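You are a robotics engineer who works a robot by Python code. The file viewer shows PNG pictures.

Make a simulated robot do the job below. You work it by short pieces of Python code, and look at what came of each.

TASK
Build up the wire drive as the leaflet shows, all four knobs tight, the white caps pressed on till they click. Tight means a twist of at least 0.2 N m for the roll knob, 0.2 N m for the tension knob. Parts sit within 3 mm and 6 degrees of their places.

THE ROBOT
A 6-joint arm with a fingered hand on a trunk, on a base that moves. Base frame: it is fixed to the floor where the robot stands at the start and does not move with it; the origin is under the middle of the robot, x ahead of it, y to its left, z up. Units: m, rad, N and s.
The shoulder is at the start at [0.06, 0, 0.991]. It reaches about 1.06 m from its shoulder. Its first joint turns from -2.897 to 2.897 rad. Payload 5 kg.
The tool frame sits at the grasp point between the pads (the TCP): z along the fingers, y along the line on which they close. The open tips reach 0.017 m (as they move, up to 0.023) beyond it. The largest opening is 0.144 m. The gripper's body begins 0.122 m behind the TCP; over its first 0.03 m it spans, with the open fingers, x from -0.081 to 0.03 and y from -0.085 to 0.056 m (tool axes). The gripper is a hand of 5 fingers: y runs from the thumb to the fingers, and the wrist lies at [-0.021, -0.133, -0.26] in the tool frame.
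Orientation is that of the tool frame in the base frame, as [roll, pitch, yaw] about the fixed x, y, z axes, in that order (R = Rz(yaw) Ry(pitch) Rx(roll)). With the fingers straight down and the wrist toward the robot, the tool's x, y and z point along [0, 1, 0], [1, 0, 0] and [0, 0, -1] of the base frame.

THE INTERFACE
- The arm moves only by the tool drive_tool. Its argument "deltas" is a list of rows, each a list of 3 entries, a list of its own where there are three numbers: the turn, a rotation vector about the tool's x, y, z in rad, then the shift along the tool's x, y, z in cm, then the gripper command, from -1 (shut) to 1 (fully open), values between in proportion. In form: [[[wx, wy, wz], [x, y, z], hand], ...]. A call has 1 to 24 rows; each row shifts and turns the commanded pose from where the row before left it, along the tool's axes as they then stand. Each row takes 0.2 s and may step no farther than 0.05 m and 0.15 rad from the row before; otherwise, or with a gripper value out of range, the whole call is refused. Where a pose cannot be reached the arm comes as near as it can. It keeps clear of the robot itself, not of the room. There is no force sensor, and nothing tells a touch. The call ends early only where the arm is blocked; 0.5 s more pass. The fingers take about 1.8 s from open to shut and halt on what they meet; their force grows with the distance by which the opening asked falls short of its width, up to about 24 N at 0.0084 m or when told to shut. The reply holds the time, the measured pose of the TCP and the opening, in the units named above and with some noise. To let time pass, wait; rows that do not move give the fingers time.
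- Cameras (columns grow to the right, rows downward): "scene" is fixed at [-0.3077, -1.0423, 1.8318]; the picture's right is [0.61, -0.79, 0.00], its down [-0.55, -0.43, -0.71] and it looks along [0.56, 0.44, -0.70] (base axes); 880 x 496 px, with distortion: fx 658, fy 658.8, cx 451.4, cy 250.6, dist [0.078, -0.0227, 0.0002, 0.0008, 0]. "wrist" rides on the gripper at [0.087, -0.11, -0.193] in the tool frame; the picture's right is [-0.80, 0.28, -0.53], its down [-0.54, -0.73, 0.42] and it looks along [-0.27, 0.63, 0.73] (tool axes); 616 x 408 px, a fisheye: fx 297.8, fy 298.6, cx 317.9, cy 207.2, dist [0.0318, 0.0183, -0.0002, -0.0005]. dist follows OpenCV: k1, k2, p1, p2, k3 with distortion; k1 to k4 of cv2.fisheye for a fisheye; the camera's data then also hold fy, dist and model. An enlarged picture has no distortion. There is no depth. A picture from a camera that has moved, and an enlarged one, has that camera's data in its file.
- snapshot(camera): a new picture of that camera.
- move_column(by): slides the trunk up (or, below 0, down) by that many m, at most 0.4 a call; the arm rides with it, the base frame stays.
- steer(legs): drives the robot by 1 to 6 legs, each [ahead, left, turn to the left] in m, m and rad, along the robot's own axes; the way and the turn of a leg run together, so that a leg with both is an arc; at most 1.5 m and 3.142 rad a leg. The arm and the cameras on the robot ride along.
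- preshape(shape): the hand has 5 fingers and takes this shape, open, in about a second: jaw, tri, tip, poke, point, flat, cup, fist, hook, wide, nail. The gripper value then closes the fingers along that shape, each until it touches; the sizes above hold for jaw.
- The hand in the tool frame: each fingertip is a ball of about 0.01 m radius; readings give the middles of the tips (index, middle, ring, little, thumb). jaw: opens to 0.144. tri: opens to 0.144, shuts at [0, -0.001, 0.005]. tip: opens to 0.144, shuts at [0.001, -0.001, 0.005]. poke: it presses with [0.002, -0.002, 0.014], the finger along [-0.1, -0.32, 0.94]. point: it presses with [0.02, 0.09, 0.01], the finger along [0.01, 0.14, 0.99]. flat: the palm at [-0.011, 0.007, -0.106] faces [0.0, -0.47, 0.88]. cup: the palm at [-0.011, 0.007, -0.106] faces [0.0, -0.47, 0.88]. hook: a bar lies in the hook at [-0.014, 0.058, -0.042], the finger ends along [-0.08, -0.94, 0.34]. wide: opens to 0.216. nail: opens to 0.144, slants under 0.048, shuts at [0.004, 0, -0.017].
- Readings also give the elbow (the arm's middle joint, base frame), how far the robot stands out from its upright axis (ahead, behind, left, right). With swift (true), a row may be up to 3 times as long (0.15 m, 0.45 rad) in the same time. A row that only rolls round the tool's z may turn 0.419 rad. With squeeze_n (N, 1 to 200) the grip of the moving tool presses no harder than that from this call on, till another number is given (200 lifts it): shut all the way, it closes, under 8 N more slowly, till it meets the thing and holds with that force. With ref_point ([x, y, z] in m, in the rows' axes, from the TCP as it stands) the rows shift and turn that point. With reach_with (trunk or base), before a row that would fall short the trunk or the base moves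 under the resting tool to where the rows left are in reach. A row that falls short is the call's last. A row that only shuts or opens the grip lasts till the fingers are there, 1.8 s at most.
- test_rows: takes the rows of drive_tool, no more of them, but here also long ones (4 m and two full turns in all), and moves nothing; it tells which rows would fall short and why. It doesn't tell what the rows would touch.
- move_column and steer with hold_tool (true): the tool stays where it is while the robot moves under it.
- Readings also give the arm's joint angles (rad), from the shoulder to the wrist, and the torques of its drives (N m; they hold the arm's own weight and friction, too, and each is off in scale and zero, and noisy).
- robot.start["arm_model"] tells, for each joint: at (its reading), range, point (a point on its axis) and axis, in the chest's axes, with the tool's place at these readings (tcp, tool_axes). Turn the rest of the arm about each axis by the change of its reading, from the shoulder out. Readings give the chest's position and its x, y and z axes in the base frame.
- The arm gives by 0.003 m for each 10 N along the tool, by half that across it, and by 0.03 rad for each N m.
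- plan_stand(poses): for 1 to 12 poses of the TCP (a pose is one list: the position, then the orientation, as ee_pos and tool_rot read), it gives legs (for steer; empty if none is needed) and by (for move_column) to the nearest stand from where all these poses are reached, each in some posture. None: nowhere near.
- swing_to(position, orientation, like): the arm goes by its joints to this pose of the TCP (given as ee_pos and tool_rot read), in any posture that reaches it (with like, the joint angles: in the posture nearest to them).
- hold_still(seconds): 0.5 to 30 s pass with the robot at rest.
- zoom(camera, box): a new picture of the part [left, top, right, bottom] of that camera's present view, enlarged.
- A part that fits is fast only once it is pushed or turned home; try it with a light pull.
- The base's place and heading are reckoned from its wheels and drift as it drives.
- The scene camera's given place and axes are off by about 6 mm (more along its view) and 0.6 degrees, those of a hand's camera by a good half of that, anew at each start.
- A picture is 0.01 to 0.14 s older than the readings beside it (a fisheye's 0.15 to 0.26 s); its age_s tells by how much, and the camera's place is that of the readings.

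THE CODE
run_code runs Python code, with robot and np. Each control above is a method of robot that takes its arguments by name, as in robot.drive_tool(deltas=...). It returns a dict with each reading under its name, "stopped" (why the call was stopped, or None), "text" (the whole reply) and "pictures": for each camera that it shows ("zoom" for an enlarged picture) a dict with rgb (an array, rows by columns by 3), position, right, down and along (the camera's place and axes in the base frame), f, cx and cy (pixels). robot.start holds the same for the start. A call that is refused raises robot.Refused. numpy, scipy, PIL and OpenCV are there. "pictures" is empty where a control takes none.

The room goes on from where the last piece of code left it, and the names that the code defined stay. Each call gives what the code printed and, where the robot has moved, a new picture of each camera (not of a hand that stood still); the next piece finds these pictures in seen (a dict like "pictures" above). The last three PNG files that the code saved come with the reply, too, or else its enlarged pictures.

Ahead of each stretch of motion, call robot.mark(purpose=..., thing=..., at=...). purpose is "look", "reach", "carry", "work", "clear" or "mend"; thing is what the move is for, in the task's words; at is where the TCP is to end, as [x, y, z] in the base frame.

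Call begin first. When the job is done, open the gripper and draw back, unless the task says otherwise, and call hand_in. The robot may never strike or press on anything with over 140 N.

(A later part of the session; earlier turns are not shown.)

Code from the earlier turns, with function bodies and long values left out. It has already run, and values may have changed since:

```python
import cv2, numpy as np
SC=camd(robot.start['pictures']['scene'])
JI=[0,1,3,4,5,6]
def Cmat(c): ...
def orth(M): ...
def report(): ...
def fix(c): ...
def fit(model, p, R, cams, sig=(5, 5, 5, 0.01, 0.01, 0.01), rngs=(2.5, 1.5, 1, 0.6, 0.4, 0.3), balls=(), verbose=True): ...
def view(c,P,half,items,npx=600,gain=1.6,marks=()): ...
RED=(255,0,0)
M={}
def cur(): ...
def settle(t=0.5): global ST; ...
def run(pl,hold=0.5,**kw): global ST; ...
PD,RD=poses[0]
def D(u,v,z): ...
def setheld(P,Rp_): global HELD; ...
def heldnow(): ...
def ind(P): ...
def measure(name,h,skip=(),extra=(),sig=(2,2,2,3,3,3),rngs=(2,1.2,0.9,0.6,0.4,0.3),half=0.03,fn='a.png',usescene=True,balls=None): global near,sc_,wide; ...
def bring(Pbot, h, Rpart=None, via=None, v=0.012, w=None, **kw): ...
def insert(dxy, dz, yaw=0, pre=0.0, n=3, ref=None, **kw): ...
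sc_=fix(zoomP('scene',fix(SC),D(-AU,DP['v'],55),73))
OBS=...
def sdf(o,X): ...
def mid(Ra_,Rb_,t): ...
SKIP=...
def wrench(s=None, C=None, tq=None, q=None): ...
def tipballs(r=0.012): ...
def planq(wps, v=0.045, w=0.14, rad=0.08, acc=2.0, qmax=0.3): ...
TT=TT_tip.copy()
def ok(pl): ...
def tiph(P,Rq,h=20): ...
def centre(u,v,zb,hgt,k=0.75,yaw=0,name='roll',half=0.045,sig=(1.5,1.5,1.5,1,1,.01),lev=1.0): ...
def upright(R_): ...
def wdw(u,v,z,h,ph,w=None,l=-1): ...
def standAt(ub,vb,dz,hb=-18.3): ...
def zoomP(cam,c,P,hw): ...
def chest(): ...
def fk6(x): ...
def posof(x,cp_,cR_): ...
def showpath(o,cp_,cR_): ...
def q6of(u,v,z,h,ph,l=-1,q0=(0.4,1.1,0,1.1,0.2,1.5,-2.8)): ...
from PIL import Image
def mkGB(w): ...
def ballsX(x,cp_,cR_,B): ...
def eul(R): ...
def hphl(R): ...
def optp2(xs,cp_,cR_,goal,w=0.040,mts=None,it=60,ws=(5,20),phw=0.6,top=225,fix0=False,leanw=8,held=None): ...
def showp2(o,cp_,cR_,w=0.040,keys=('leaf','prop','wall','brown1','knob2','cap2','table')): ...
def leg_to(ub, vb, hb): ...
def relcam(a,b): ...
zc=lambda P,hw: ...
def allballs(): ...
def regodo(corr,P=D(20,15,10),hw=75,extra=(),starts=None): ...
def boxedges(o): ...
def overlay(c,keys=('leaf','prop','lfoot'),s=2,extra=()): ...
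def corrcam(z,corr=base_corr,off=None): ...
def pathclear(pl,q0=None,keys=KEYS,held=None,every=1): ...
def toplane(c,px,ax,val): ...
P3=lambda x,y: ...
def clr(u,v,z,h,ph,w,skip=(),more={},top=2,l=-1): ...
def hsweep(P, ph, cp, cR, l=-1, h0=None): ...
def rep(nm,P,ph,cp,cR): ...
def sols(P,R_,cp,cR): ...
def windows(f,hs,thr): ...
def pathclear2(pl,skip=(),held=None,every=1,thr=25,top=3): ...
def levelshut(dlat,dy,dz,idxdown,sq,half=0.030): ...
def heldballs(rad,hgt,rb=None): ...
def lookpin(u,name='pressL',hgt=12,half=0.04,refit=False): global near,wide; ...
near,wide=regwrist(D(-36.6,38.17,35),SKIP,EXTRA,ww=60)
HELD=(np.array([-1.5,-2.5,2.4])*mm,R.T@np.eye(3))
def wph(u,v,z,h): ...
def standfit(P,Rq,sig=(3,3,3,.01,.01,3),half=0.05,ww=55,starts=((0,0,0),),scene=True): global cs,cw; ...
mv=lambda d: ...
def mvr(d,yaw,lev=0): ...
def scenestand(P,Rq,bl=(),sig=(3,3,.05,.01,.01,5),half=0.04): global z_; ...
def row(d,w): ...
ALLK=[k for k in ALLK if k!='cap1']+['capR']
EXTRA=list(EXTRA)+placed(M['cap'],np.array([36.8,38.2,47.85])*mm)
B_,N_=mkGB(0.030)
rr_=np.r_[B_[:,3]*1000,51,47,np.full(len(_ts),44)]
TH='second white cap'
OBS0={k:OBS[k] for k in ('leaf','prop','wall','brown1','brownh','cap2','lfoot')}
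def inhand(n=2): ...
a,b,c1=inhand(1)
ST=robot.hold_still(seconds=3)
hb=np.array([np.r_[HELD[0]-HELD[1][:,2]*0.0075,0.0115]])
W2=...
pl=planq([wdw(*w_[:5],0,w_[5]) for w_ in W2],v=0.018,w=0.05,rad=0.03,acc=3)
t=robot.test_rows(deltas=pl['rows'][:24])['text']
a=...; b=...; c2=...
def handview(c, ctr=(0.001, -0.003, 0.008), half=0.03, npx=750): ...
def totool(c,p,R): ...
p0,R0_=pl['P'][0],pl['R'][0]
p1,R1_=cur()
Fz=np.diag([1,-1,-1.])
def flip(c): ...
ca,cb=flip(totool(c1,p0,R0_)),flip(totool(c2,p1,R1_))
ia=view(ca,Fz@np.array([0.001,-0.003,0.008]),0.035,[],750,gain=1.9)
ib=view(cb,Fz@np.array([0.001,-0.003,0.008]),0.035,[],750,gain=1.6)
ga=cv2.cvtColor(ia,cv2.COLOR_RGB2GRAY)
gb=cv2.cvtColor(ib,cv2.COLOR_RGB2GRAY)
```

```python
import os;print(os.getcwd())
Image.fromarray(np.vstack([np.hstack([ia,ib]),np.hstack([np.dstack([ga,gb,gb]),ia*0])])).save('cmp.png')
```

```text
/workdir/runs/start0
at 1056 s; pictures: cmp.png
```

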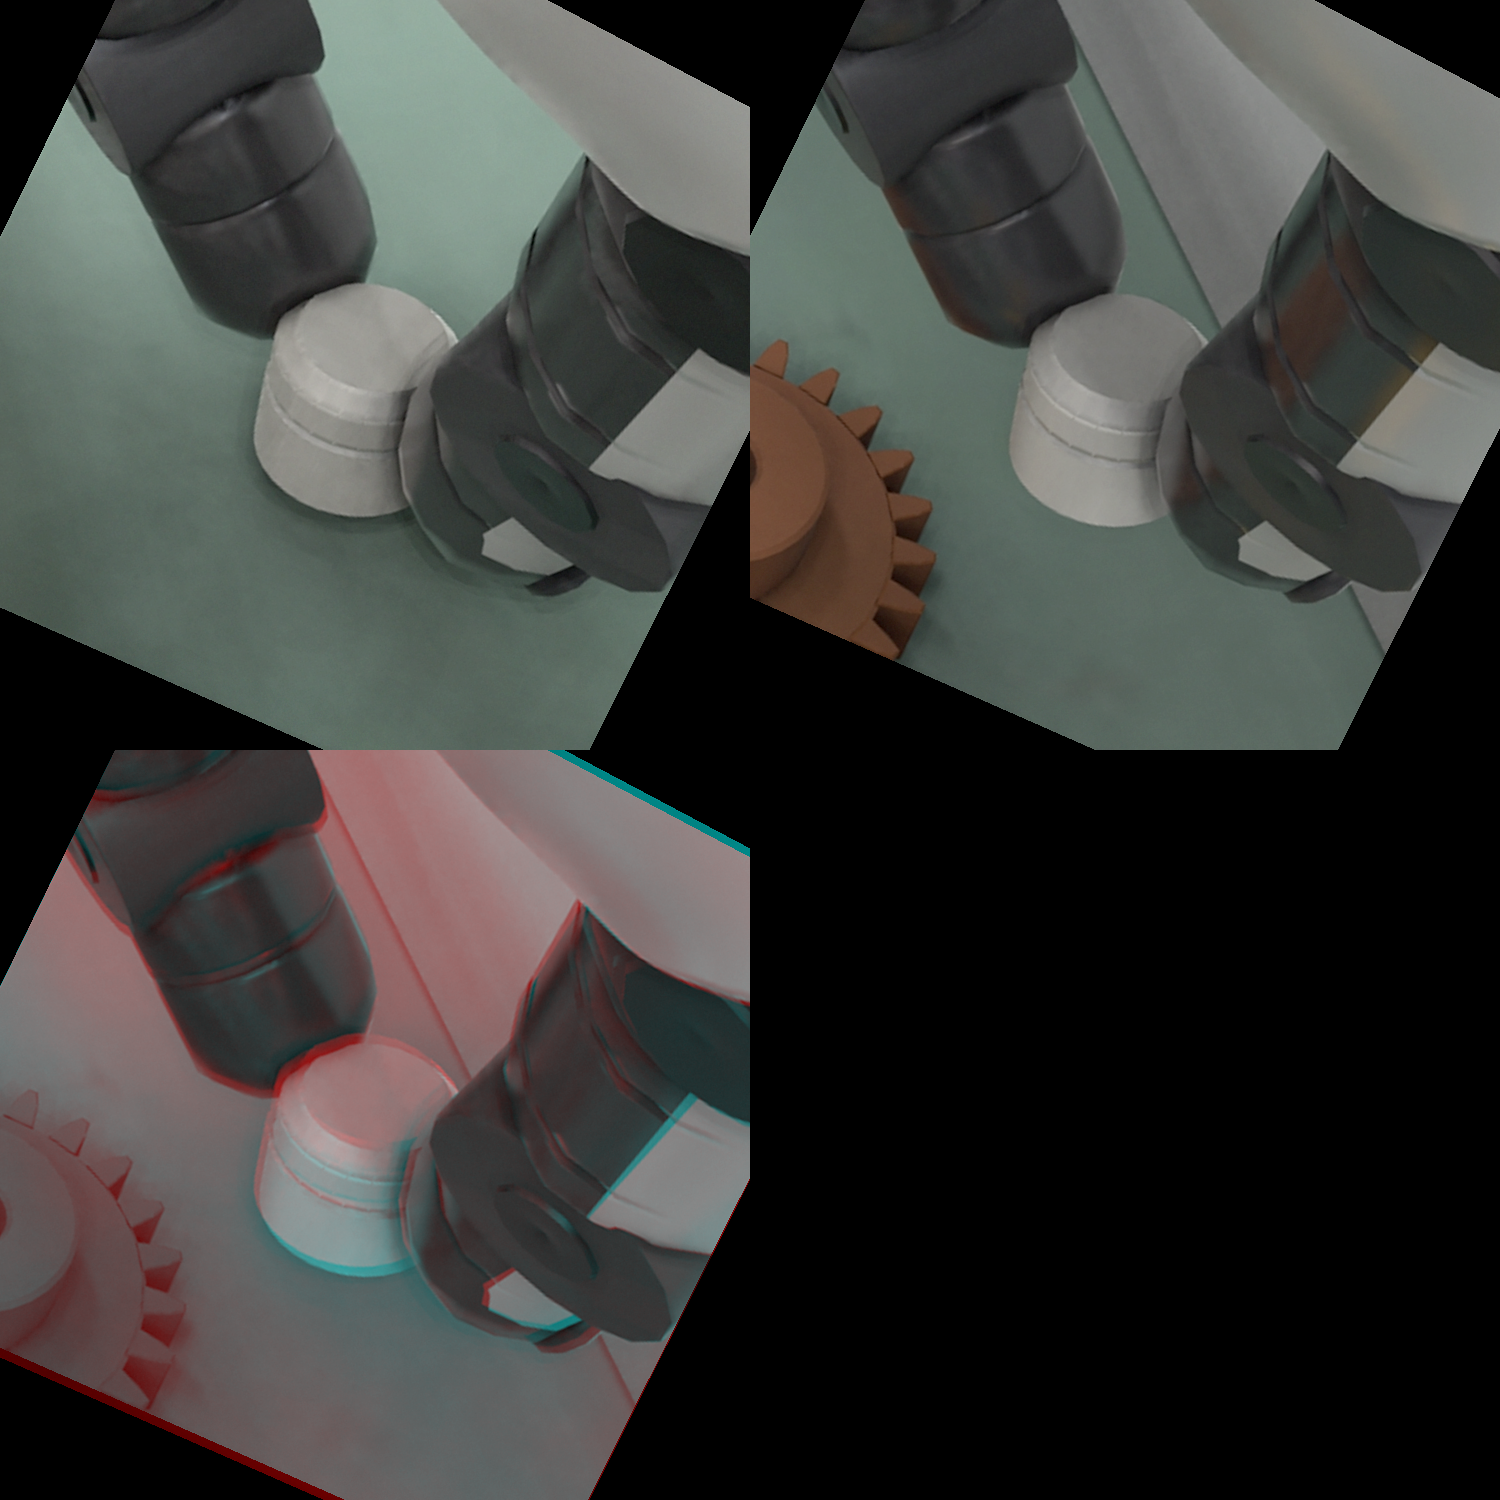

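```python
setheld(a,b);hb=np.array([np.r_[HELD[0]-HELD[1][:,2]*0.0075,0.0115]])
print(OBS['brown2'],OBS['tray'])
W3=[(290,440,0,83,15.5,5),(350,424,0,77,14.5,1),(392,400,-2,73,14.3,-2)]
pl=planq([wdw(*w_[:5],0,w_[5]) for w_ in W3],v=0.02,w=0.05,rad=0.04,acc=3)
t=robot.test_rows(deltas=pl['rows'][:24])['text'];print(t.split('\n')[0],len(pl['rows']))
qe=pathclear(pl,keys=('leaf','prop','wall','brown1','brownh','table','holder'),held=hb)
cp,cR=chest();c2_,r2_=standAt(205,-560,0.187)
for t_ in np.linspace(0,1,7):
    X,pe,Re=ballsX(qe[JI],cp*(1-t_)+c2_*t_,mid(cR,r2_,t_),B_);print(ind(pe+Re@TT).round(0),{k:round((sdf(OBS[k],X)-rr_).min()) for k in ('leaf','wall','holder','brown2','tray')})
```

```text
('c', np.float64(403.66762780432776), np.float64(209.8297223259648), 26, np.float64(-69.31858122734936), np.float64(-49.318581227349355)) ('b', array([283.5 , -32.5 , -54.07]), array([ 70.  , 100.  ,  15.25]))
every row is in reach 12
0 [240. 446.  -7.] [88. 16.  8.] [ 0.3   1.09  0.99  0.21  1.43 -2.91] dq0.01  lef:28sta wal:26p4 br1:35hel brh:29ina
1 [249. 445.  -6.] [87. 16.  7.] [ 0.31  1.1   0.98  0.21  1.44 -2.91] dq0.02  lef:33sta wal:26p4 br1:38hel brh:31ina
2 [264. 443.  -4.] [86. 16.  7.] [ 0.34  1.11  0.95  0.2   1.47 -2.91] dq0.03  wal:27p4 brh:36ina
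3 [282. 440.  -2.] [84. 16.  6.] [ 0.37  1.13  0.92  0.19  1.51 -2.92] dq0.04  wal:28p4
4 [299. 437.  -0.] [82. 15.  4.] [ 0.4   1.14  0.89  0.18  1.55 -2.92] dq0.04  wal:31p4 hor:39hel
5 [317. 433.  -0.] [80. 15.  3.] [ 0.43  1.16  0.86  0.18  1.58 -2.93] dq0.04  wal:34p4 hor:37hel
6 [335. 428.  -0.] [78. 15.  2.] [ 0.46  1.18  0.82  0.17  1.62 -2.93] dq0.04  wal:38p4 hor:34hel
7 [352. 421.  -0.] [77. 14.  1.] [ 0.49  1.2   0.8   0.17  1.66 -2.94] dq0.03  hor:32hel
8 [368. 414.  -1.] [75. 14. -0.] [ 0.52  1.21  0.79  0.17  1.68 -2.95] dq0.03  hor:29hel
9 [381. 406.  -1.] [74. 14. -1.] [ 0.55  1.22  0.78  0.17  1.7  -2.97] dq0.03  hor:28hel
10 [389. 402.  -2.] [73. 14. -2.] [ 0.56  1.22  0.78  0.17  1.71 -2.98] dq0.02  hor:28hel
11 [392. 400.  -2.] [73. 14. -2.] [ 0.57  1.23  0.77  0.17  1.72 -2.98] dq0.01  hor:28hel
[392. 400.  -2.] {'leaf': 70, 'wall': 64, 'holder': 34, 'brown2': 163, 'tray': 311}
[403. 360.  -2.] {'leaf': 50, 'wall': 104, 'holder': 34, 'brown2': 125, 'tray': 275}
[414. 320.  -1.] {'leaf': 49, 'wall': 143, 'holder': 51, 'brown2': 88, 'tray': 239}
[424. 281.  -1.] {'leaf': 60, 'wall': 183, 'holder': 84, 'brown2': 56, 'tray': 203}
[435. 241.  -1.] {'leaf': 73, 'wall': 223, 'holder': 120, 'brown2': 39, 'tray': 171}
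[446. 201.  -0.] {'leaf': 93, 'wall': 263, 'holder': 158, 'brown2': 39, 'tray': 140}
[457. 161.   0.] {'leaf': 116, 'wall': 303, 'holder': 196, 'brown2': 48, 'tray': 115}
at 1056 s; pictures: scene, wrist
```

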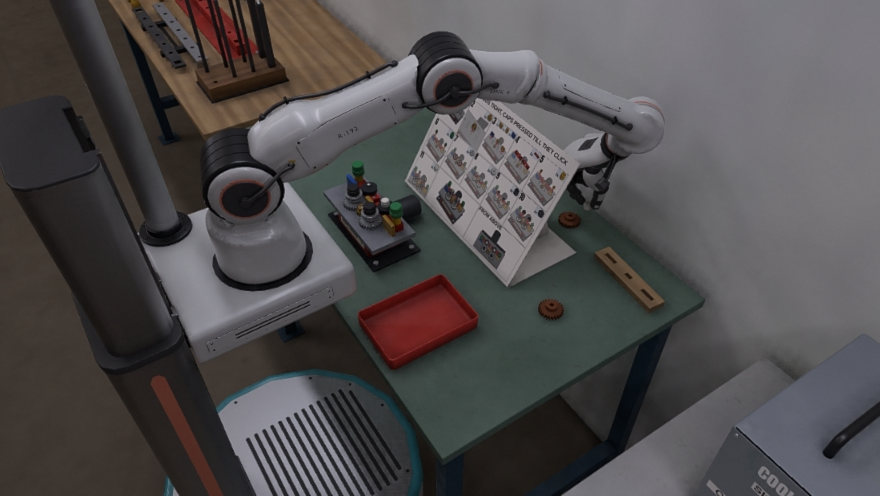

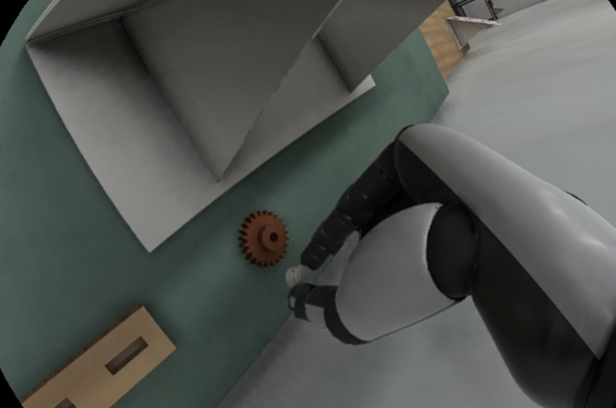

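```python
W3=[(288,440,0,82,15.5,5),(342,424,0,76,14.5,1),(382,402,-2,72,14.3,-2)]
pl=planq([wdw(*w_[:5],0,w_[5]) for w_ in W3],v=0.02,w=0.05,rad=0.04,acc=3)
t=robot.test_rows(deltas=pl['rows'][:24])['text'];print(t.split('\n')[0],len(pl['rows']))
if 'every row' in t:
    run(pl);p,R=cur();print(ind(p+R@TT),hphl(R),ST['joint angles']);wrench()
    a,b,c2=inhand(1)
    q=np.array(ST['joint angles'])[JI];cp,cR=chest()
    for t_ in np.linspace(0,1,7):
        X,pe,Re=ballsX(q,cp*(1-t_)+c2_*t_,mid(cR,r2_,t_),B_);print(ind(pe+Re@TT).round(0),{k:round((sdf(OBS[k],X)-rr_).min()) for k in ('leaf','wall','holder','brown2','tray')})
    print(leg_to(205,-560,-18.3))
    cs=fix(zoomP('scene',fix(SC),a,73))
    Image.fromarray(np.hstack([view(c2,a-[0,0,0.006],0.035,[(M['cap'],*heldnow(),RED)],750,gain=1.6),view(cs,a-[0,0,0.006],0.04,[],750,gain=1.6)])).save('a.png')
```

```text
every row is in reach 11
t 1059.9 p [ 0.6873 -0.7168  0.8717] hd 72.5 zaxis [ 0.2464 -0.0376 -0.9684] w 0.0109 idx [0.0019 0.0147 0.0056] thumb [-0.0009 -0.0194  0.0053] stopped None
 err mm [-3.1 -0.2  0.5] rot [ 0.0055 -0.0008  0.0004] ee-cam [ 1.3 -3.1 -0.3] tq [-0.08, -41.02, -0.13, -13.31, 1.87, 1.9, 0.05]
[383.1497 399.1632  -1.4864] [71.9398 14.2475 -2.3271] [0.557, 1.199, 0.0, 0.824, 0.199, 1.676, -2.957]
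F uvz [-0.1 -0.   0. ] twist 0.00 +- 0.06 res [-0.4 -1.5  0.8 -0.2 -0.4  0.2]
in hand [ 1.62 -3.52  2.93] across view [ 0.58 -0.04  0.27] axis [-0.253  0.017 -0.967] w 0.0109 [ 0.0019  0.0147  0.0056 -0.0009 -0.0194  0.0053]
[383. 401.  -1.] {'leaf': 67, 'wall': 62, 'holder': 35, 'brown2': 163, 'tray': 311}
[394. 362.  -1.] {'leaf': 44, 'wall': 102, 'holder': 35, 'brown2': 126, 'tray': 277}
[405. 322.  -1.] {'leaf': 40, 'wall': 142, 'holder': 51, 'brown2': 91, 'tray': 240}
[415. 282.  -0.] {'leaf': 51, 'wall': 182, 'holder': 83, 'brown2': 59, 'tray': 205}
[426. 242.  -0.] {'leaf': 64, 'wall': 221, 'holder': 119, 'brown2': 40, 'tray': 171}
[437. 202.   0.] {'leaf': 83, 'wall': 261, 'holder': 157, 'brown2': 40, 'tray': 139}
[448. 163.   1.] {'leaf': 107, 'wall': 301, 'holder': 195, 'brown2': 46, 'tray': 112}
[-0.239715908702463, -0.06453679483873224, -0.0023952531149623035]
at 1060 s; pictures: scene, wrist, a.png
```

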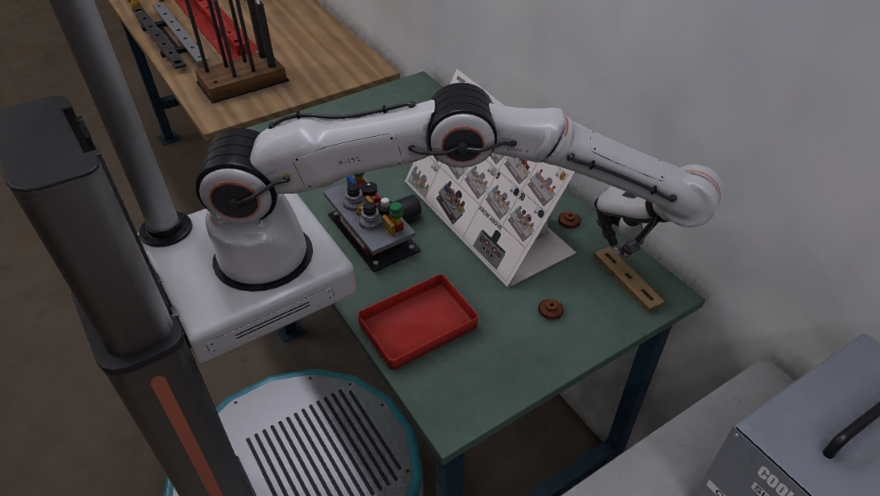

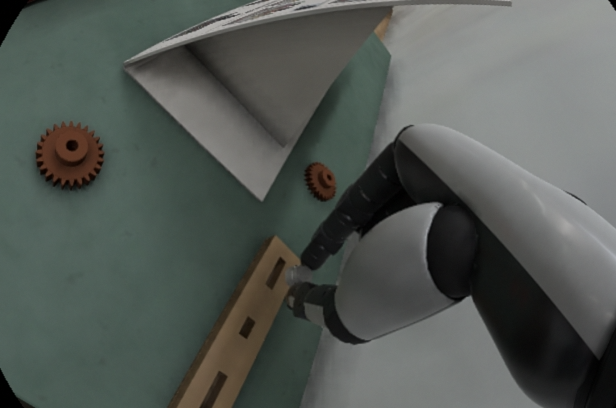

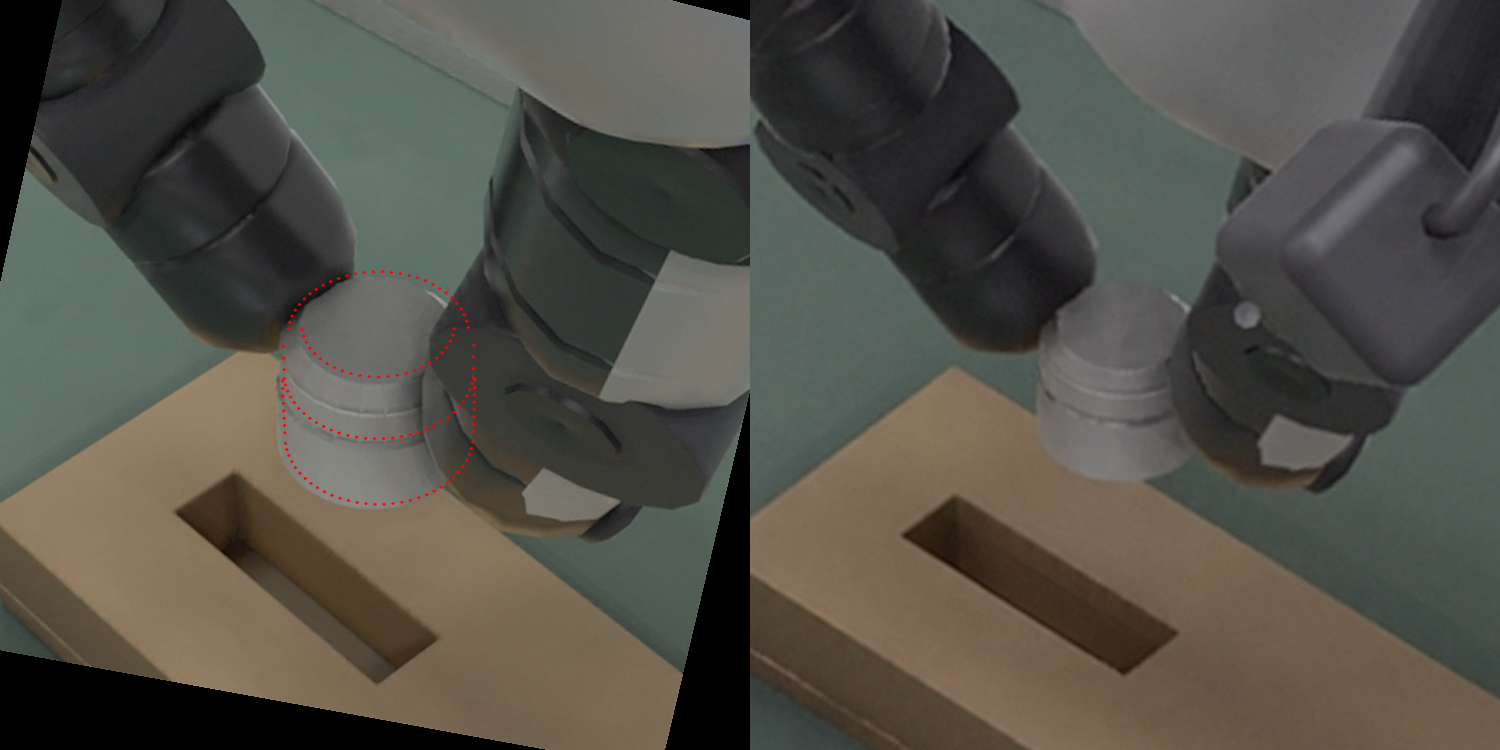

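```python
setheld(a,b)
leg=leg_to(205,-560,-18.3)
ST=robot.steer(legs=[leg]);print(ST['stopped']);settle(0.5);report()
p,R=cur();print(ind(p+R@TT),hphl(R),ST['robot x, y, heading'])
a,b,c2=inhand(1)
for k in OBS0: OBS[k]=OBS0[k]
pp,Rr,z=regodo(np.zeros(6),hw=60)
```

```text
None
t 1062.5 p [ 0.4404 -0.703   0.8703] hd 72.5 zaxis [ 0.2465 -0.0379 -0.9684] w 0.0132 idx [0.0019 0.0147 0.0056] thumb [-0.0008 -0.0188  0.0045] stopped None
[447.3998 160.3828  -3.2917] [71.9545 14.2603 -2.311 ] [-0.17, -0.2455, -0.317]
in hand [ 1.52 -3.07  2.79] across view [-0.06  0.4  -0.24] axis [-0.26   0.003 -0.966] w 0.0132 [ 0.0019  0.0147  0.0056 -0.0008 -0.0188  0.0045]
fit [ 0.4257 -0.2301  0.8708] d mm [-0.04 -0.14  0.03] deg [ 0.  0. -0.] inl [0.25]
[1610, 1606, 1570, 1195, 945, 923, 908, 880, 869] drive seen off by [-2.73 -1.31  0.69] yaw [ 0.    0.   -0.44]
at 1063 s; pictures: scene, wrist, a.png
```

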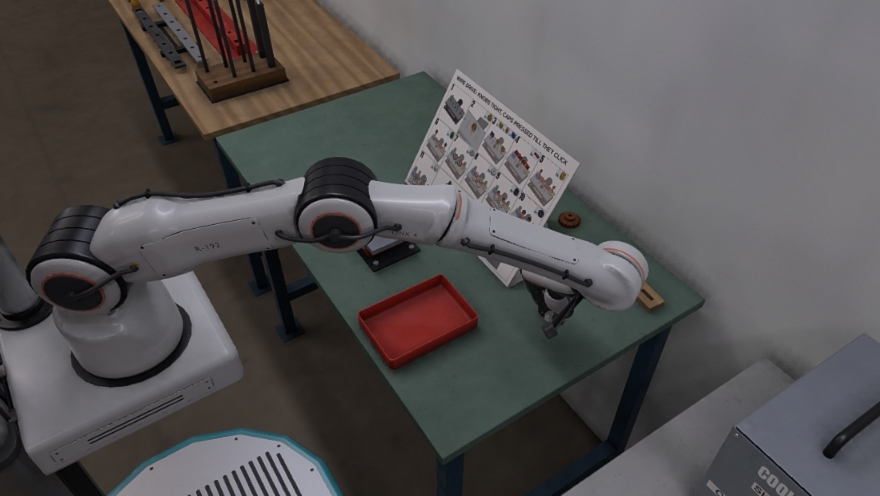

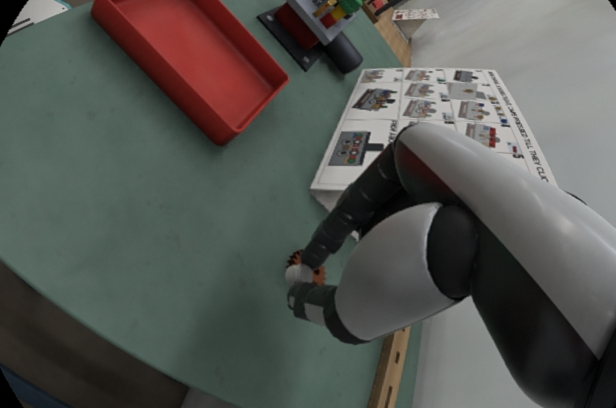

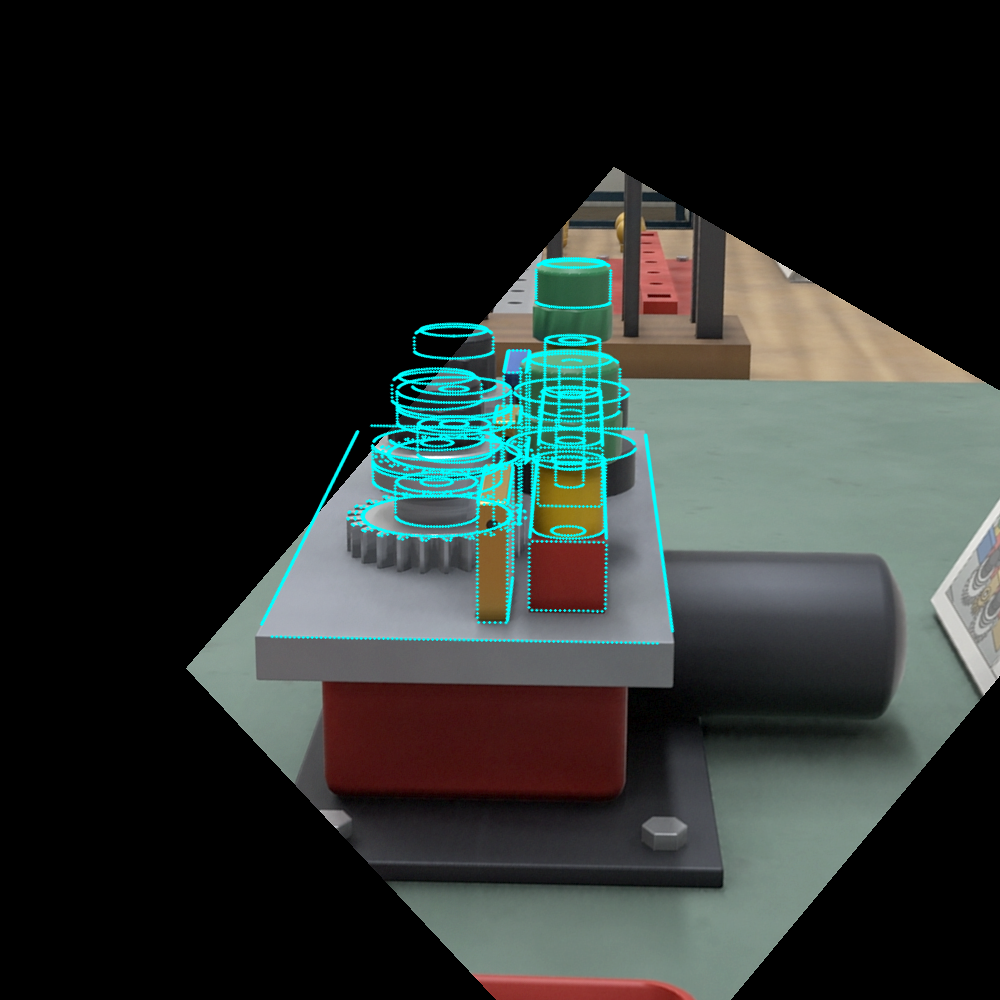

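```python
setheld(a,b);hb=np.array([np.r_[HELD[0]-HELD[1][:,2]*0.0075,0.0115]])
ALLK=[k for k in ALLK if k!='cap2']
pl=planq([wph(330,118,45,80),wph(150,85,103,92),wph(-10,52,103,102),wph(-36.6,38.2,96,104),wph(-36.6,38.2,82,104)],v=0.03,w=0.07,rad=0.04,acc=3)
ok(pl);pathclear2(pl,held=(0.0125,hb),thr=45)
```

```text
rows 21 ikerr 0.0000 maxdq 0.11 sv 0.062 q4 0.86..1.64 q [-0.18  0.62  0.    1.64  0.45  1.29 -2.86] leaf ('tip', np.float64(0.076))
every row is in reach
0 [443. 159.  -2.] [72. 14. -2.] [ 0.55  1.18  0.86  0.21  1.66 -2.96] dq0.04  
1 [430. 154.   3.] [73. 14. -2.] [ 0.54  1.13  0.94  0.22  1.63 -2.97] dq0.08  
2 [408. 147.  12.] [75. 15. -2.] [ 0.51  1.06  1.05  0.24  1.59 -2.98] dq0.11  
3 [382. 138.  22.] [76. 15. -1.] [ 0.48  0.98  1.16  0.26  1.54 -2.98] dq0.11  
4 [356. 129.  32.] [78. 15. -1.] [ 0.45  0.91  1.25  0.28  1.5  -2.99] dq0.10  
5 [329. 121.  42.] [80. 15. -0.] [ 0.42  0.85  1.34  0.3   1.47 -2.99] dq0.08  
6 [302. 114.  52.] [82. 15. -0.] [ 0.38  0.8   1.39  0.31  1.46 -2.99] dq0.06  
7 [274. 109.  60.] [83. 15. -0.] [ 0.34  0.76  1.44  0.31  1.45 -2.98] dq0.05  
8 [247. 104.  69.] [85. 15. -0.] [ 0.3   0.73  1.48  0.32  1.44 -2.98] dq0.04  
9 [219.  99.  78.] [87. 15. -0.] [ 0.26  0.69  1.51  0.33  1.43 -2.97] dq0.04  
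10 [191.  94.  87.] [89. 15. -0.] [ 0.21  0.66  1.54  0.33  1.43 -2.95] dq0.04  
11 [163.  88.  95.] [91. 15. -0.] [ 0.17  0.64  1.56  0.34  1.42 -2.94] dq0.05  
12 [135.  83. 100.] [93. 15. -0.] [ 0.12  0.62  1.58  0.35  1.41 -2.93] dq0.05  kR:41idx
13 [106.  77. 101.] [95. 15. -0.] [ 0.07  0.6   1.6   0.36  1.39 -2.91] dq0.05  kR:30idx
14 [ 77.  71. 101.] [96. 15. -0.] [ 0.02  0.6   1.61  0.37  1.38 -2.9 ] dq0.05  kR:24held
15 [ 48.  65. 101.] [98. 15. -0.] [-0.03  0.59  1.62  0.39  1.36 -2.89] dq0.05  kR:30held capR:40held
16 [ 19.  59. 101.] [100.  15.  -0.] [-0.08  0.59  1.62  0.4   1.35 -2.87] dq0.05  capR:39held
17 [ -9.  51. 100.] [102.  15.  -0.] [-0.13  0.6   1.61  0.4   1.34 -2.86] dq0.05  
18 [-32.  42.  96.] [103.  15.  -0.] [-0.17  0.6   1.63  0.42  1.32 -2.85] dq0.04  kL:28inai bkL:37held apL:37held
19 [-39.  38.  85.] [104.  15.  -0.] [-0.18  0.61  1.64  0.44  1.29 -2.85] dq0.02  kL:16inai bkL:26held apL:27held
20 [-39.  38.  80.] [104.  15.  -0.] [-0.18  0.62  1.64  0.45  1.29 -2.86] dq0.01  kL:13idx apL:22held bkL:23held
at 1063 s; pictures: scene, wrist
```

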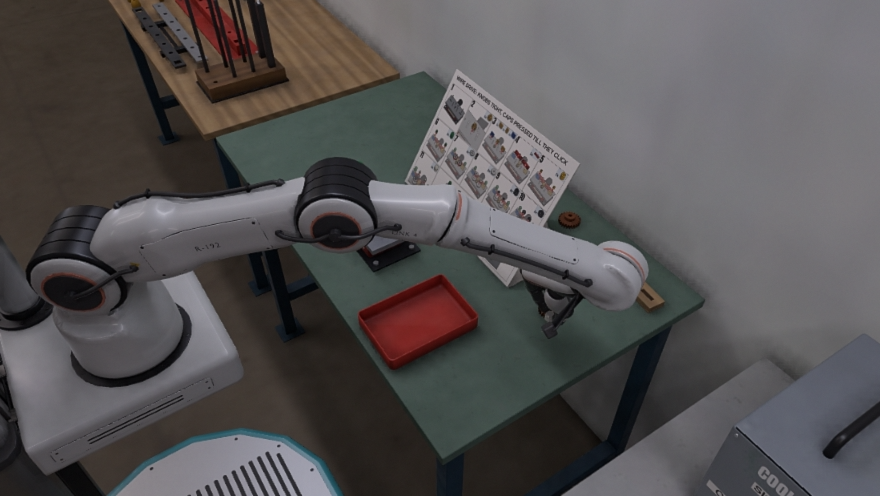

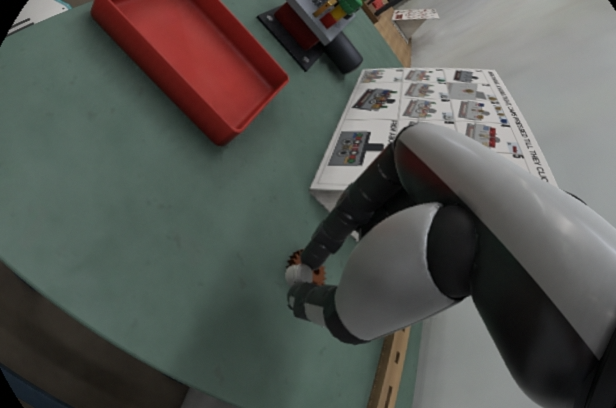

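```python
pl=planq([wph(330,118,45,77),wph(150,85,105,90),wph(-10,52,105,102),wph(-35,36.8,98,104),wph(-35,36.8,82,104)],v=0.03,w=0.07,rad=0.04,acc=3)
if ok(pl):
    run(pl)
    P_,R_=measure('cap',0.0151,skip=SKIP,extra=EXTRA,sig=(1.5,1.5,1.5,3,3,.01),half=0.05,usescene=False)
    wrench()
```

```text
rows 21 ikerr 0.0000 maxdq 0.12 sv 0.062 q4 0.86..1.64 q [-0.18  0.61  0.    1.64  0.45  1.29 -2.86] leaf ('tip', np.float64(0.076))
every row is in reach
t 1067.7 p [ 0.4756 -0.2008  0.9568] hd 104.0 zaxis [ 0.2485  0.0679 -0.9662] w 0.0126 idx [0.001  0.014  0.0046] thumb [ 0.0004 -0.0179  0.0042] stopped None
 err mm [1.2 3.4 1.6] rot [-0.0002  0.0014 -0.0007] ee-cam [ 0.1 -3.7  0.1] tq [-0.02, -31.92, -0.54, -12.27, 1.67, 1.68, 0.04]
reg shift mm [ 3.26  3.6  -2.65] deg [0.11 0.09 0.53] scores [2790, 2607, 2376, 1843, 1553]
fit [ 0.4789 -0.2005  0.9508] d mm [-0.06 -0.13 -0.25] deg [-0.6  -0.35 -0.  ] inl [0.57]
top [-42.86  38.82  80.68] bottom [-42.75  38.9   65.58] rel [-0.8 -2.5  1.5] axis [-0.007 -0.006  1.   ] yaw 7.6
F uvz [ 0.  -0.2 -0.1] twist 0.01 +- 0.05 res [-0.1 -1.   0.7  0.1 -0.3  0. ]
at 1068 s; pictures: scene, wrist, a.png
```

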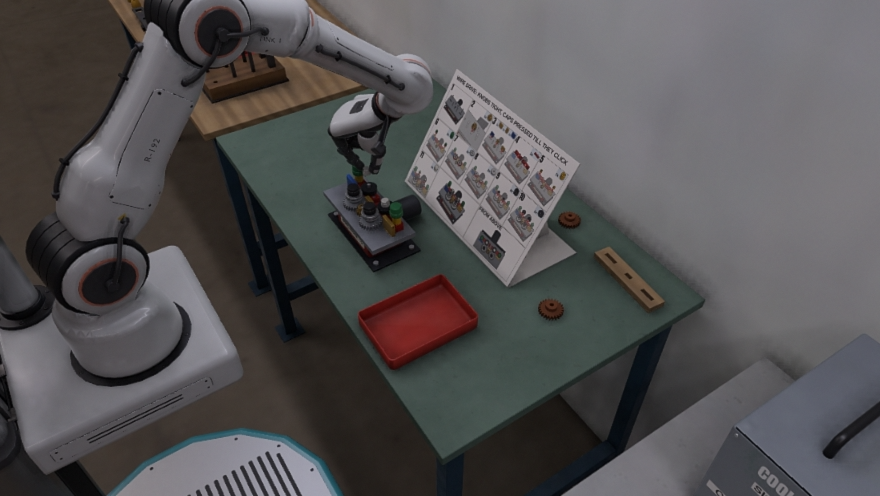

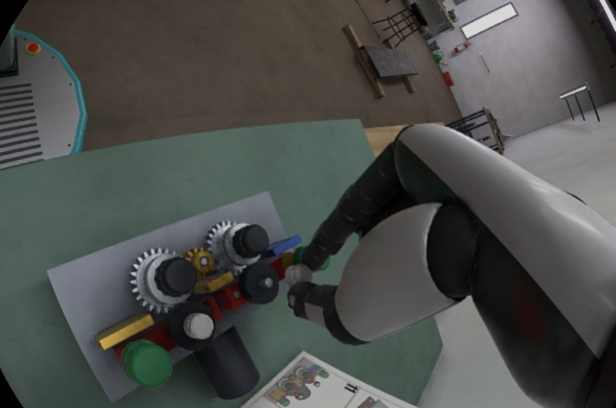

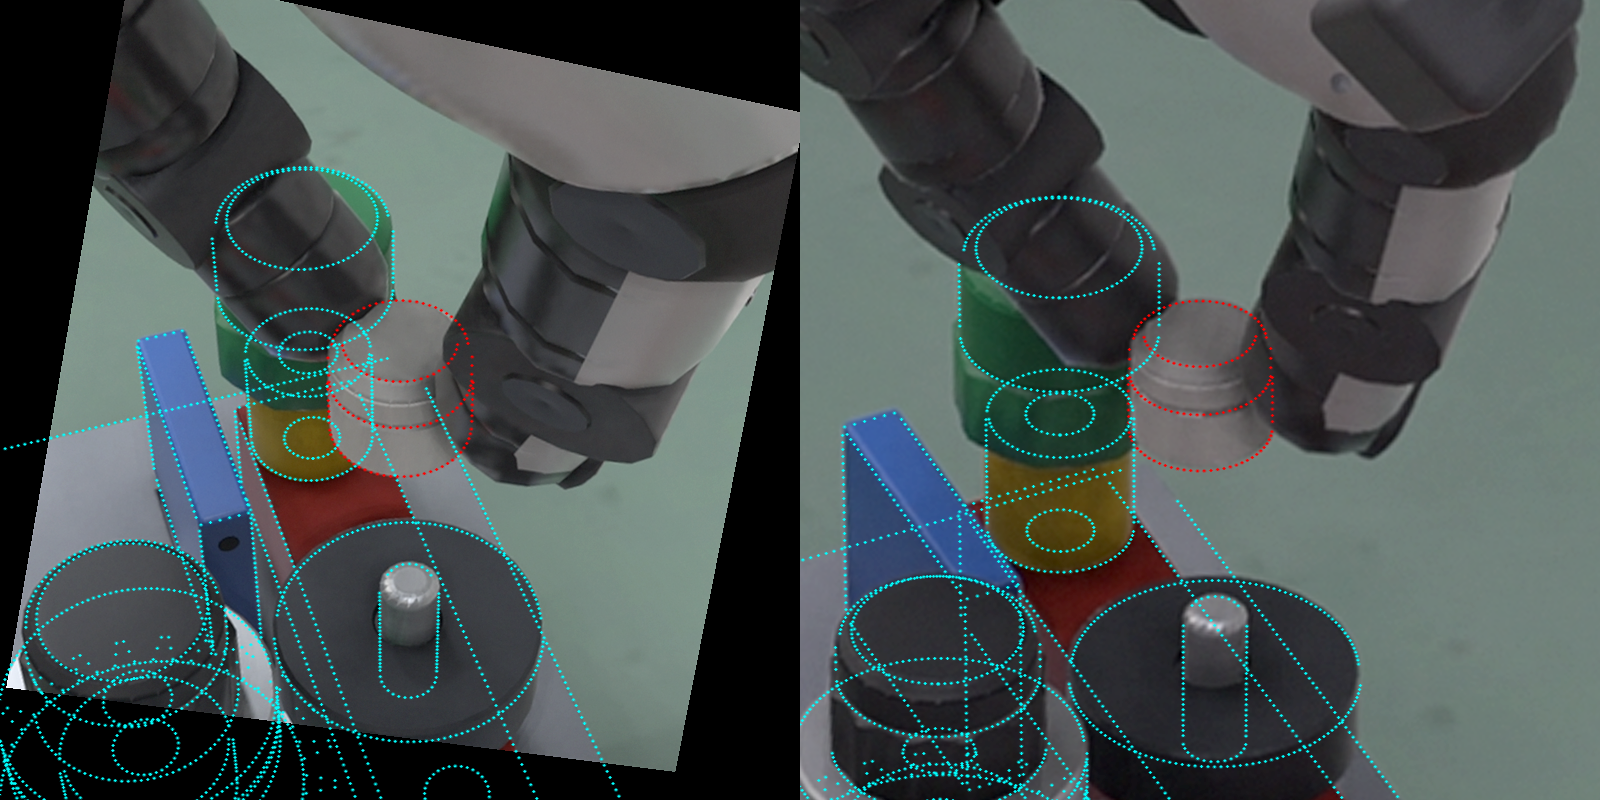

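```python
P_,R_=fit(M['cap'],P_,R_,[near,sc_],sig=(1.5,1.5,1.5,3,3,.01),rngs=(1.2,0.9,0.6,0.4,0.3),balls=tipballs(0.0105));print(ind(P_),ind(P_-R_[:,2]*0.0151),RD.T@R_[:,2]);setheld(P_,R_)
bb=ind(P_-R_[:,2]*0.0151);k=0.85
bring(D(bb[0]+k*(-36.6-bb[0]),bb[1]+k*(38.17-bb[1]),44.2),0.0151,Rpart=mid(R_,upright(R_),0.5),via=0.6,v=0.005)
P_,R_=measure('cap',0.0151,skip=SKIP,extra=EXTRA,sig=(1.5,1.5,1.5,2,2,.01),rngs=(2,1.5,0.9,0.6,0.4,0.3),half=0.04)
wrench();tiph(P_,R_,15.1)
```

```text
fit [ 0.4784 -0.2011  0.9517] d mm [-0.45 -0.6   0.86] deg [-0.1  -0.22 -0.  ] inl [0.57, 0.49]
[-42.1577  38.5761  81.5397] [-42.037   38.7242  66.4409] [-0.008  -0.0098  0.9999]
t 1070.4 p [ 0.4707 -0.2075  0.9355] hd 104.1 zaxis [ 0.248   0.0681 -0.9664] w 0.0116 idx [0.001  0.014  0.0046] thumb [-0.0009 -0.0188  0.0041] stopped None
 err mm [-6.3 -6.   3.6] rot [-0.0075 -0.0046 -0.0075] ee-cam [ 0.7 -3.9 -0.5] tq [-0.11, -31.09, -0.74, -12.15, 1.54, 1.82, 0.05]
reg shift mm [ 3.77  2.77 -2.41] deg [0.02 0.03 0.41] scores [2932, 2912, 2868, 2118, 1790]
fit [ 0.4742 -0.2091  0.9312] d mm [ 0.22 -0.51  0.6 ] deg [ 0.33 -0.42  0.  ] inl [0.57, 0.5]
top [-33.22  37.13  61.12] bottom [-33.2   37.37  46.03] rel [-1.  -3.6  2.9] axis [-0.002 -0.016  1.   ] yaw 7.5
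F uvz [-0.   0.  -0.2] twist -0.01 +- 0.05 res [-0.3  0.4 -0.8 -0.4  0.1  0.2]
tip heights [12.5, 13.0] in hand [ 1.78 -4.19  1.47] [-0.2452  0.0136 -0.9694]
at 1070 s; pictures: scene, wrist, a.png
```

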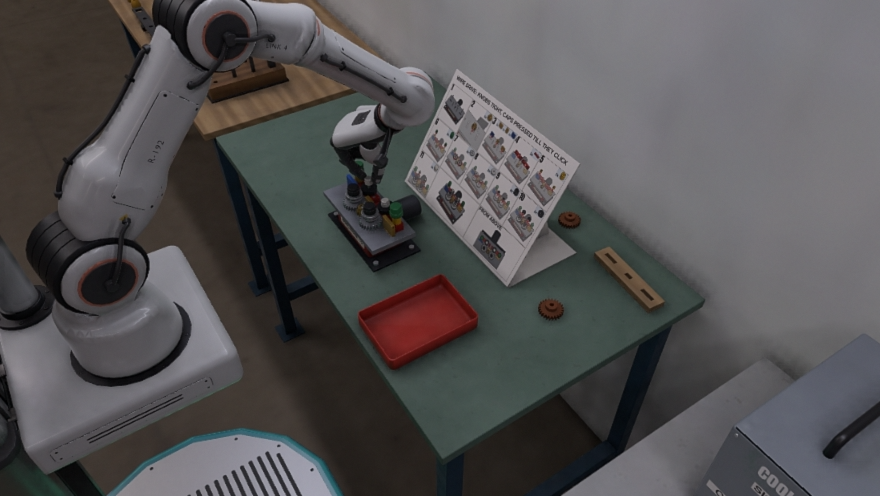

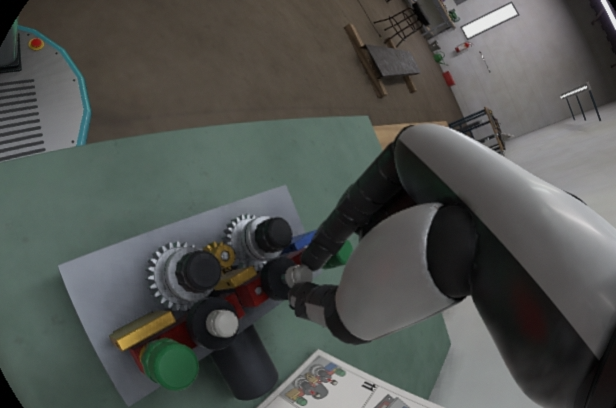

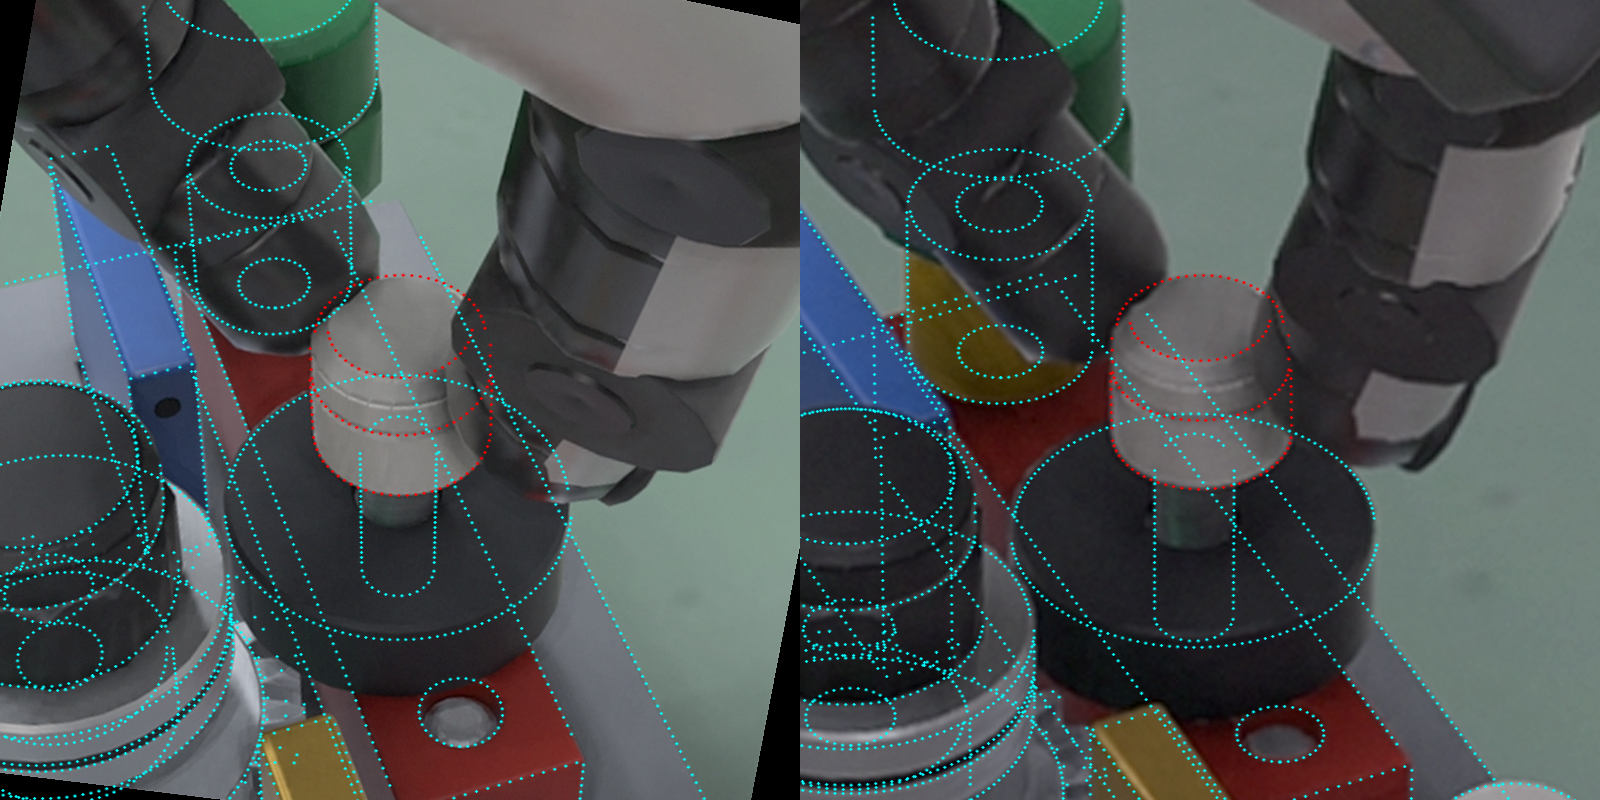

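```python
P_,R_=centre(-36.6,38.17,43.2,15.1,k=0.7,name='cap',half=0.04,sig=(1.5,1.5,1.5,1.5,1.5,.01),lev=0.0)
wrench();tiph(P_,R_,15.1)
```

```text
t 1071.6 p [ 0.4737 -0.2059  0.9321] hd 103.9 zaxis [ 0.2495  0.0674 -0.966 ] w 0.0116 idx [0.001  0.014  0.0046] thumb [-0.0009 -0.0188  0.0041] stopped None
 err mm [-2.  -3.4  1.7] rot [-0.0004 -0.0018 -0.0099] ee-cam [-0.  -3.9 -1. ] tq [0.33, -32.04, -0.52, -11.83, 1.54, 1.75, 0.0]
reg shift mm [ 3.39  3.67 -2.35] deg [-0.03  0.13  0.54] scores [2914, 2684, 2550, 2014, 1571]
fit [ 0.4767 -0.2068  0.928 ] d mm [-0.12 -0.17  0.21] deg [ 0.14 -0.07  0.  ] inl [0.57, 0.51]
top [-36.13  38.79  57.91] bottom [-36.13  39.04  42.81] rel [-1.2 -3.7  3.1] axis [-0.    -0.016  1.   ] yaw 7.5
F uvz [-0.5 -0.1 -0.7] twist -0.04 +- 0.05 res [ 0.5 -0.3  1.   0.5  0.  -0.4]
tip heights [12.2, 12.8] in hand [ 1.88 -4.32  1.22] [-0.2435  0.0115 -0.9698]
at 1072 s; pictures: scene, wrist, a.png
```

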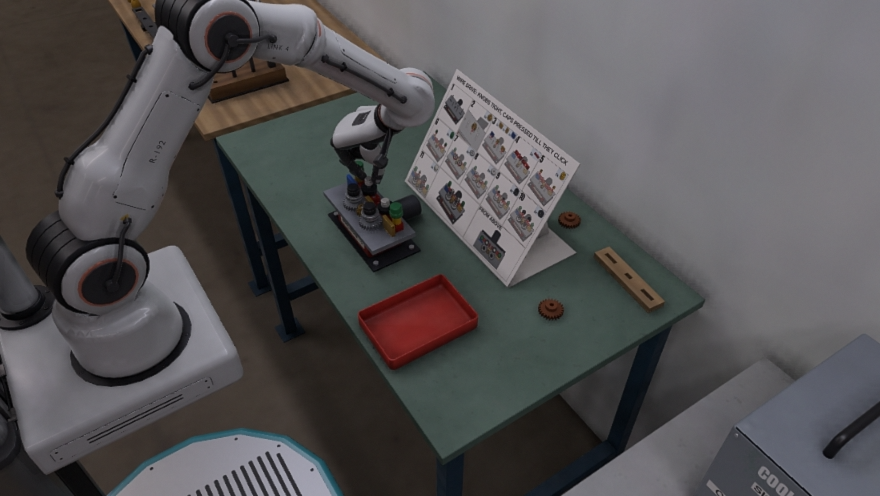

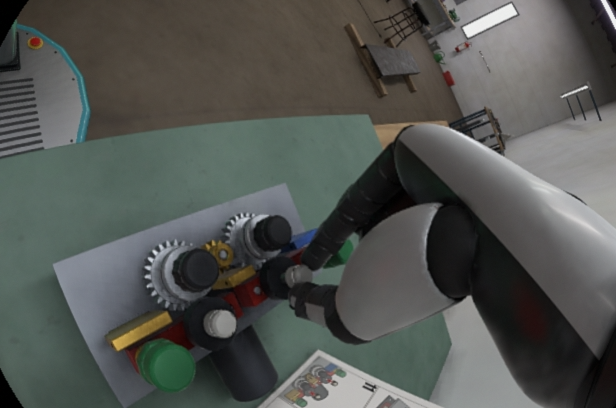

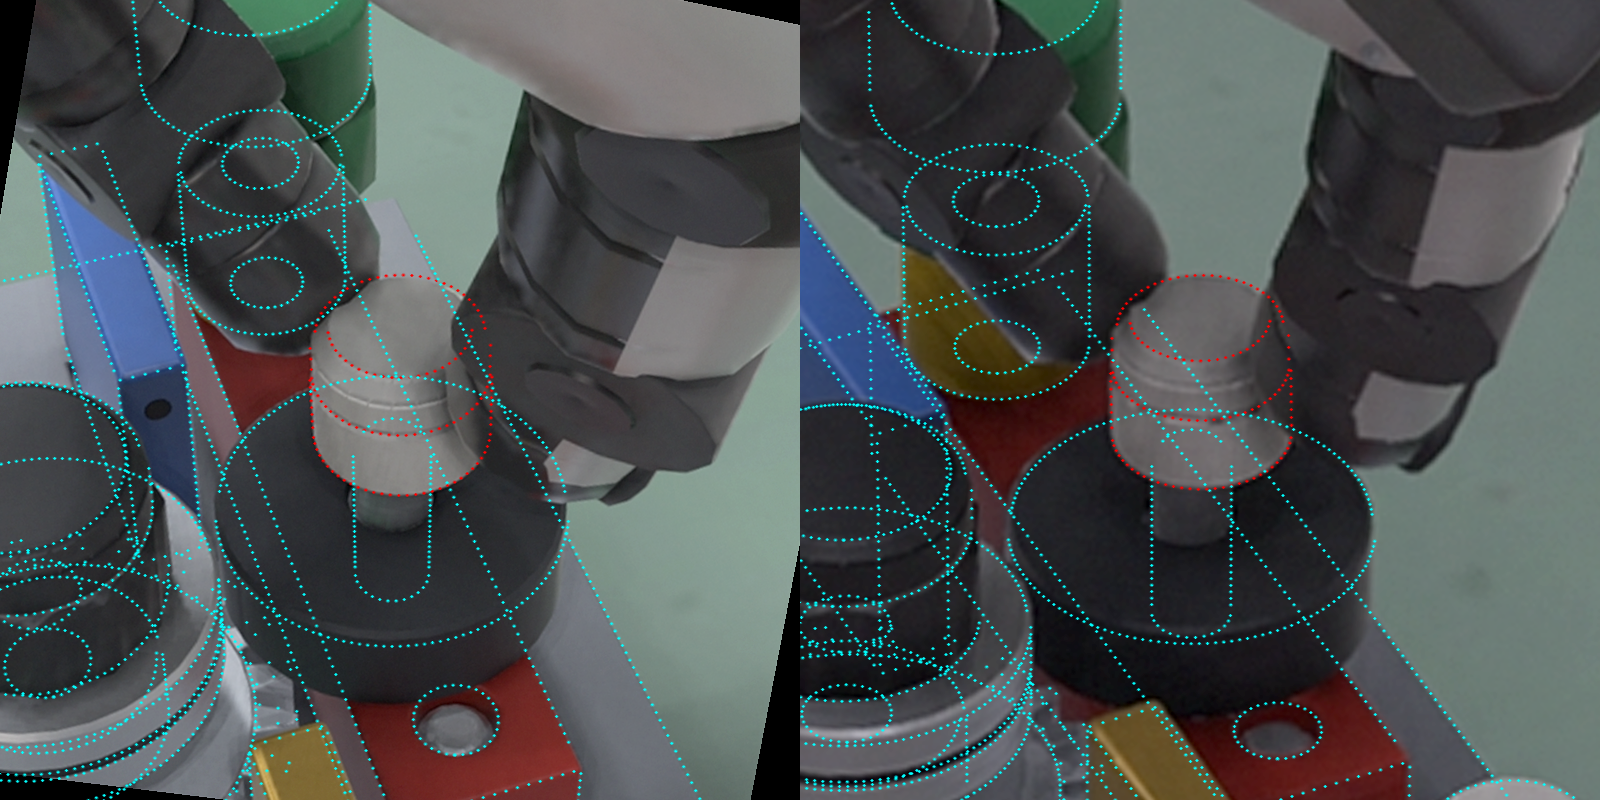

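```python
robot.mark(purpose='work',thing=TH,at=[float(x) for x in wph(-36.6,38.2,47.9,104)[0]])
insert((-0.2,-0.6),6.0,pre=0.4,n=3)
wrench()
P_,R_=measure('cap',0.0151,skip=SKIP,extra=EXTRA,sig=(1.5,1.5,2,3,3,.01),rngs=(2,1.5,0.9,0.6,0.4,0.3),half=0.04);tiph(P_,R_,15.1)
```

```text
t 1073.2 p [ 0.4727 -0.2064  0.9253] hd 104.1 zaxis [ 0.2504  0.0677 -0.9658] w 0.0123 idx [0.0027 0.0137 0.0046] thumb [-0.0008 -0.018   0.0042] stopped None
 err mm [-3.8 -4.6  1.6] rot [ 0.0002 -0.0034 -0.0069] ee-cam [-0.4 -2.9  0.3] tq [0.01, -31.53, -0.48, -11.27, 1.36, 1.94, 0.12]
F uvz [-0.6  1.  -0.2] twist 0.01 +- 0.05 res [-0.2 -0.4 -0.  -0.2 -0.1  0.1]
reg shift mm [ 3.13  4.22 -1.65] deg [-0.05  0.16  0.37] scores [2830, 2155, 2016, 1694, 1610]
fit [ 0.4751 -0.2064  0.922 ] d mm [-0.37  0.38 -0.02] deg [ 0.07 -1.92  0.  ] inl [0.6, 0.55]
top [-36.04  37.17  51.86] bottom [-36.21  37.91  36.78] rel [-1.5 -3.4  3.1] axis [ 0.011 -0.049  0.999] yaw 7.5
tip heights [12.0, 12.5] in hand [ 2.14 -3.85  1.18] [-0.2115  0.0186 -0.9772]
at 1073 s; pictures: scene, wrist, a.png
```

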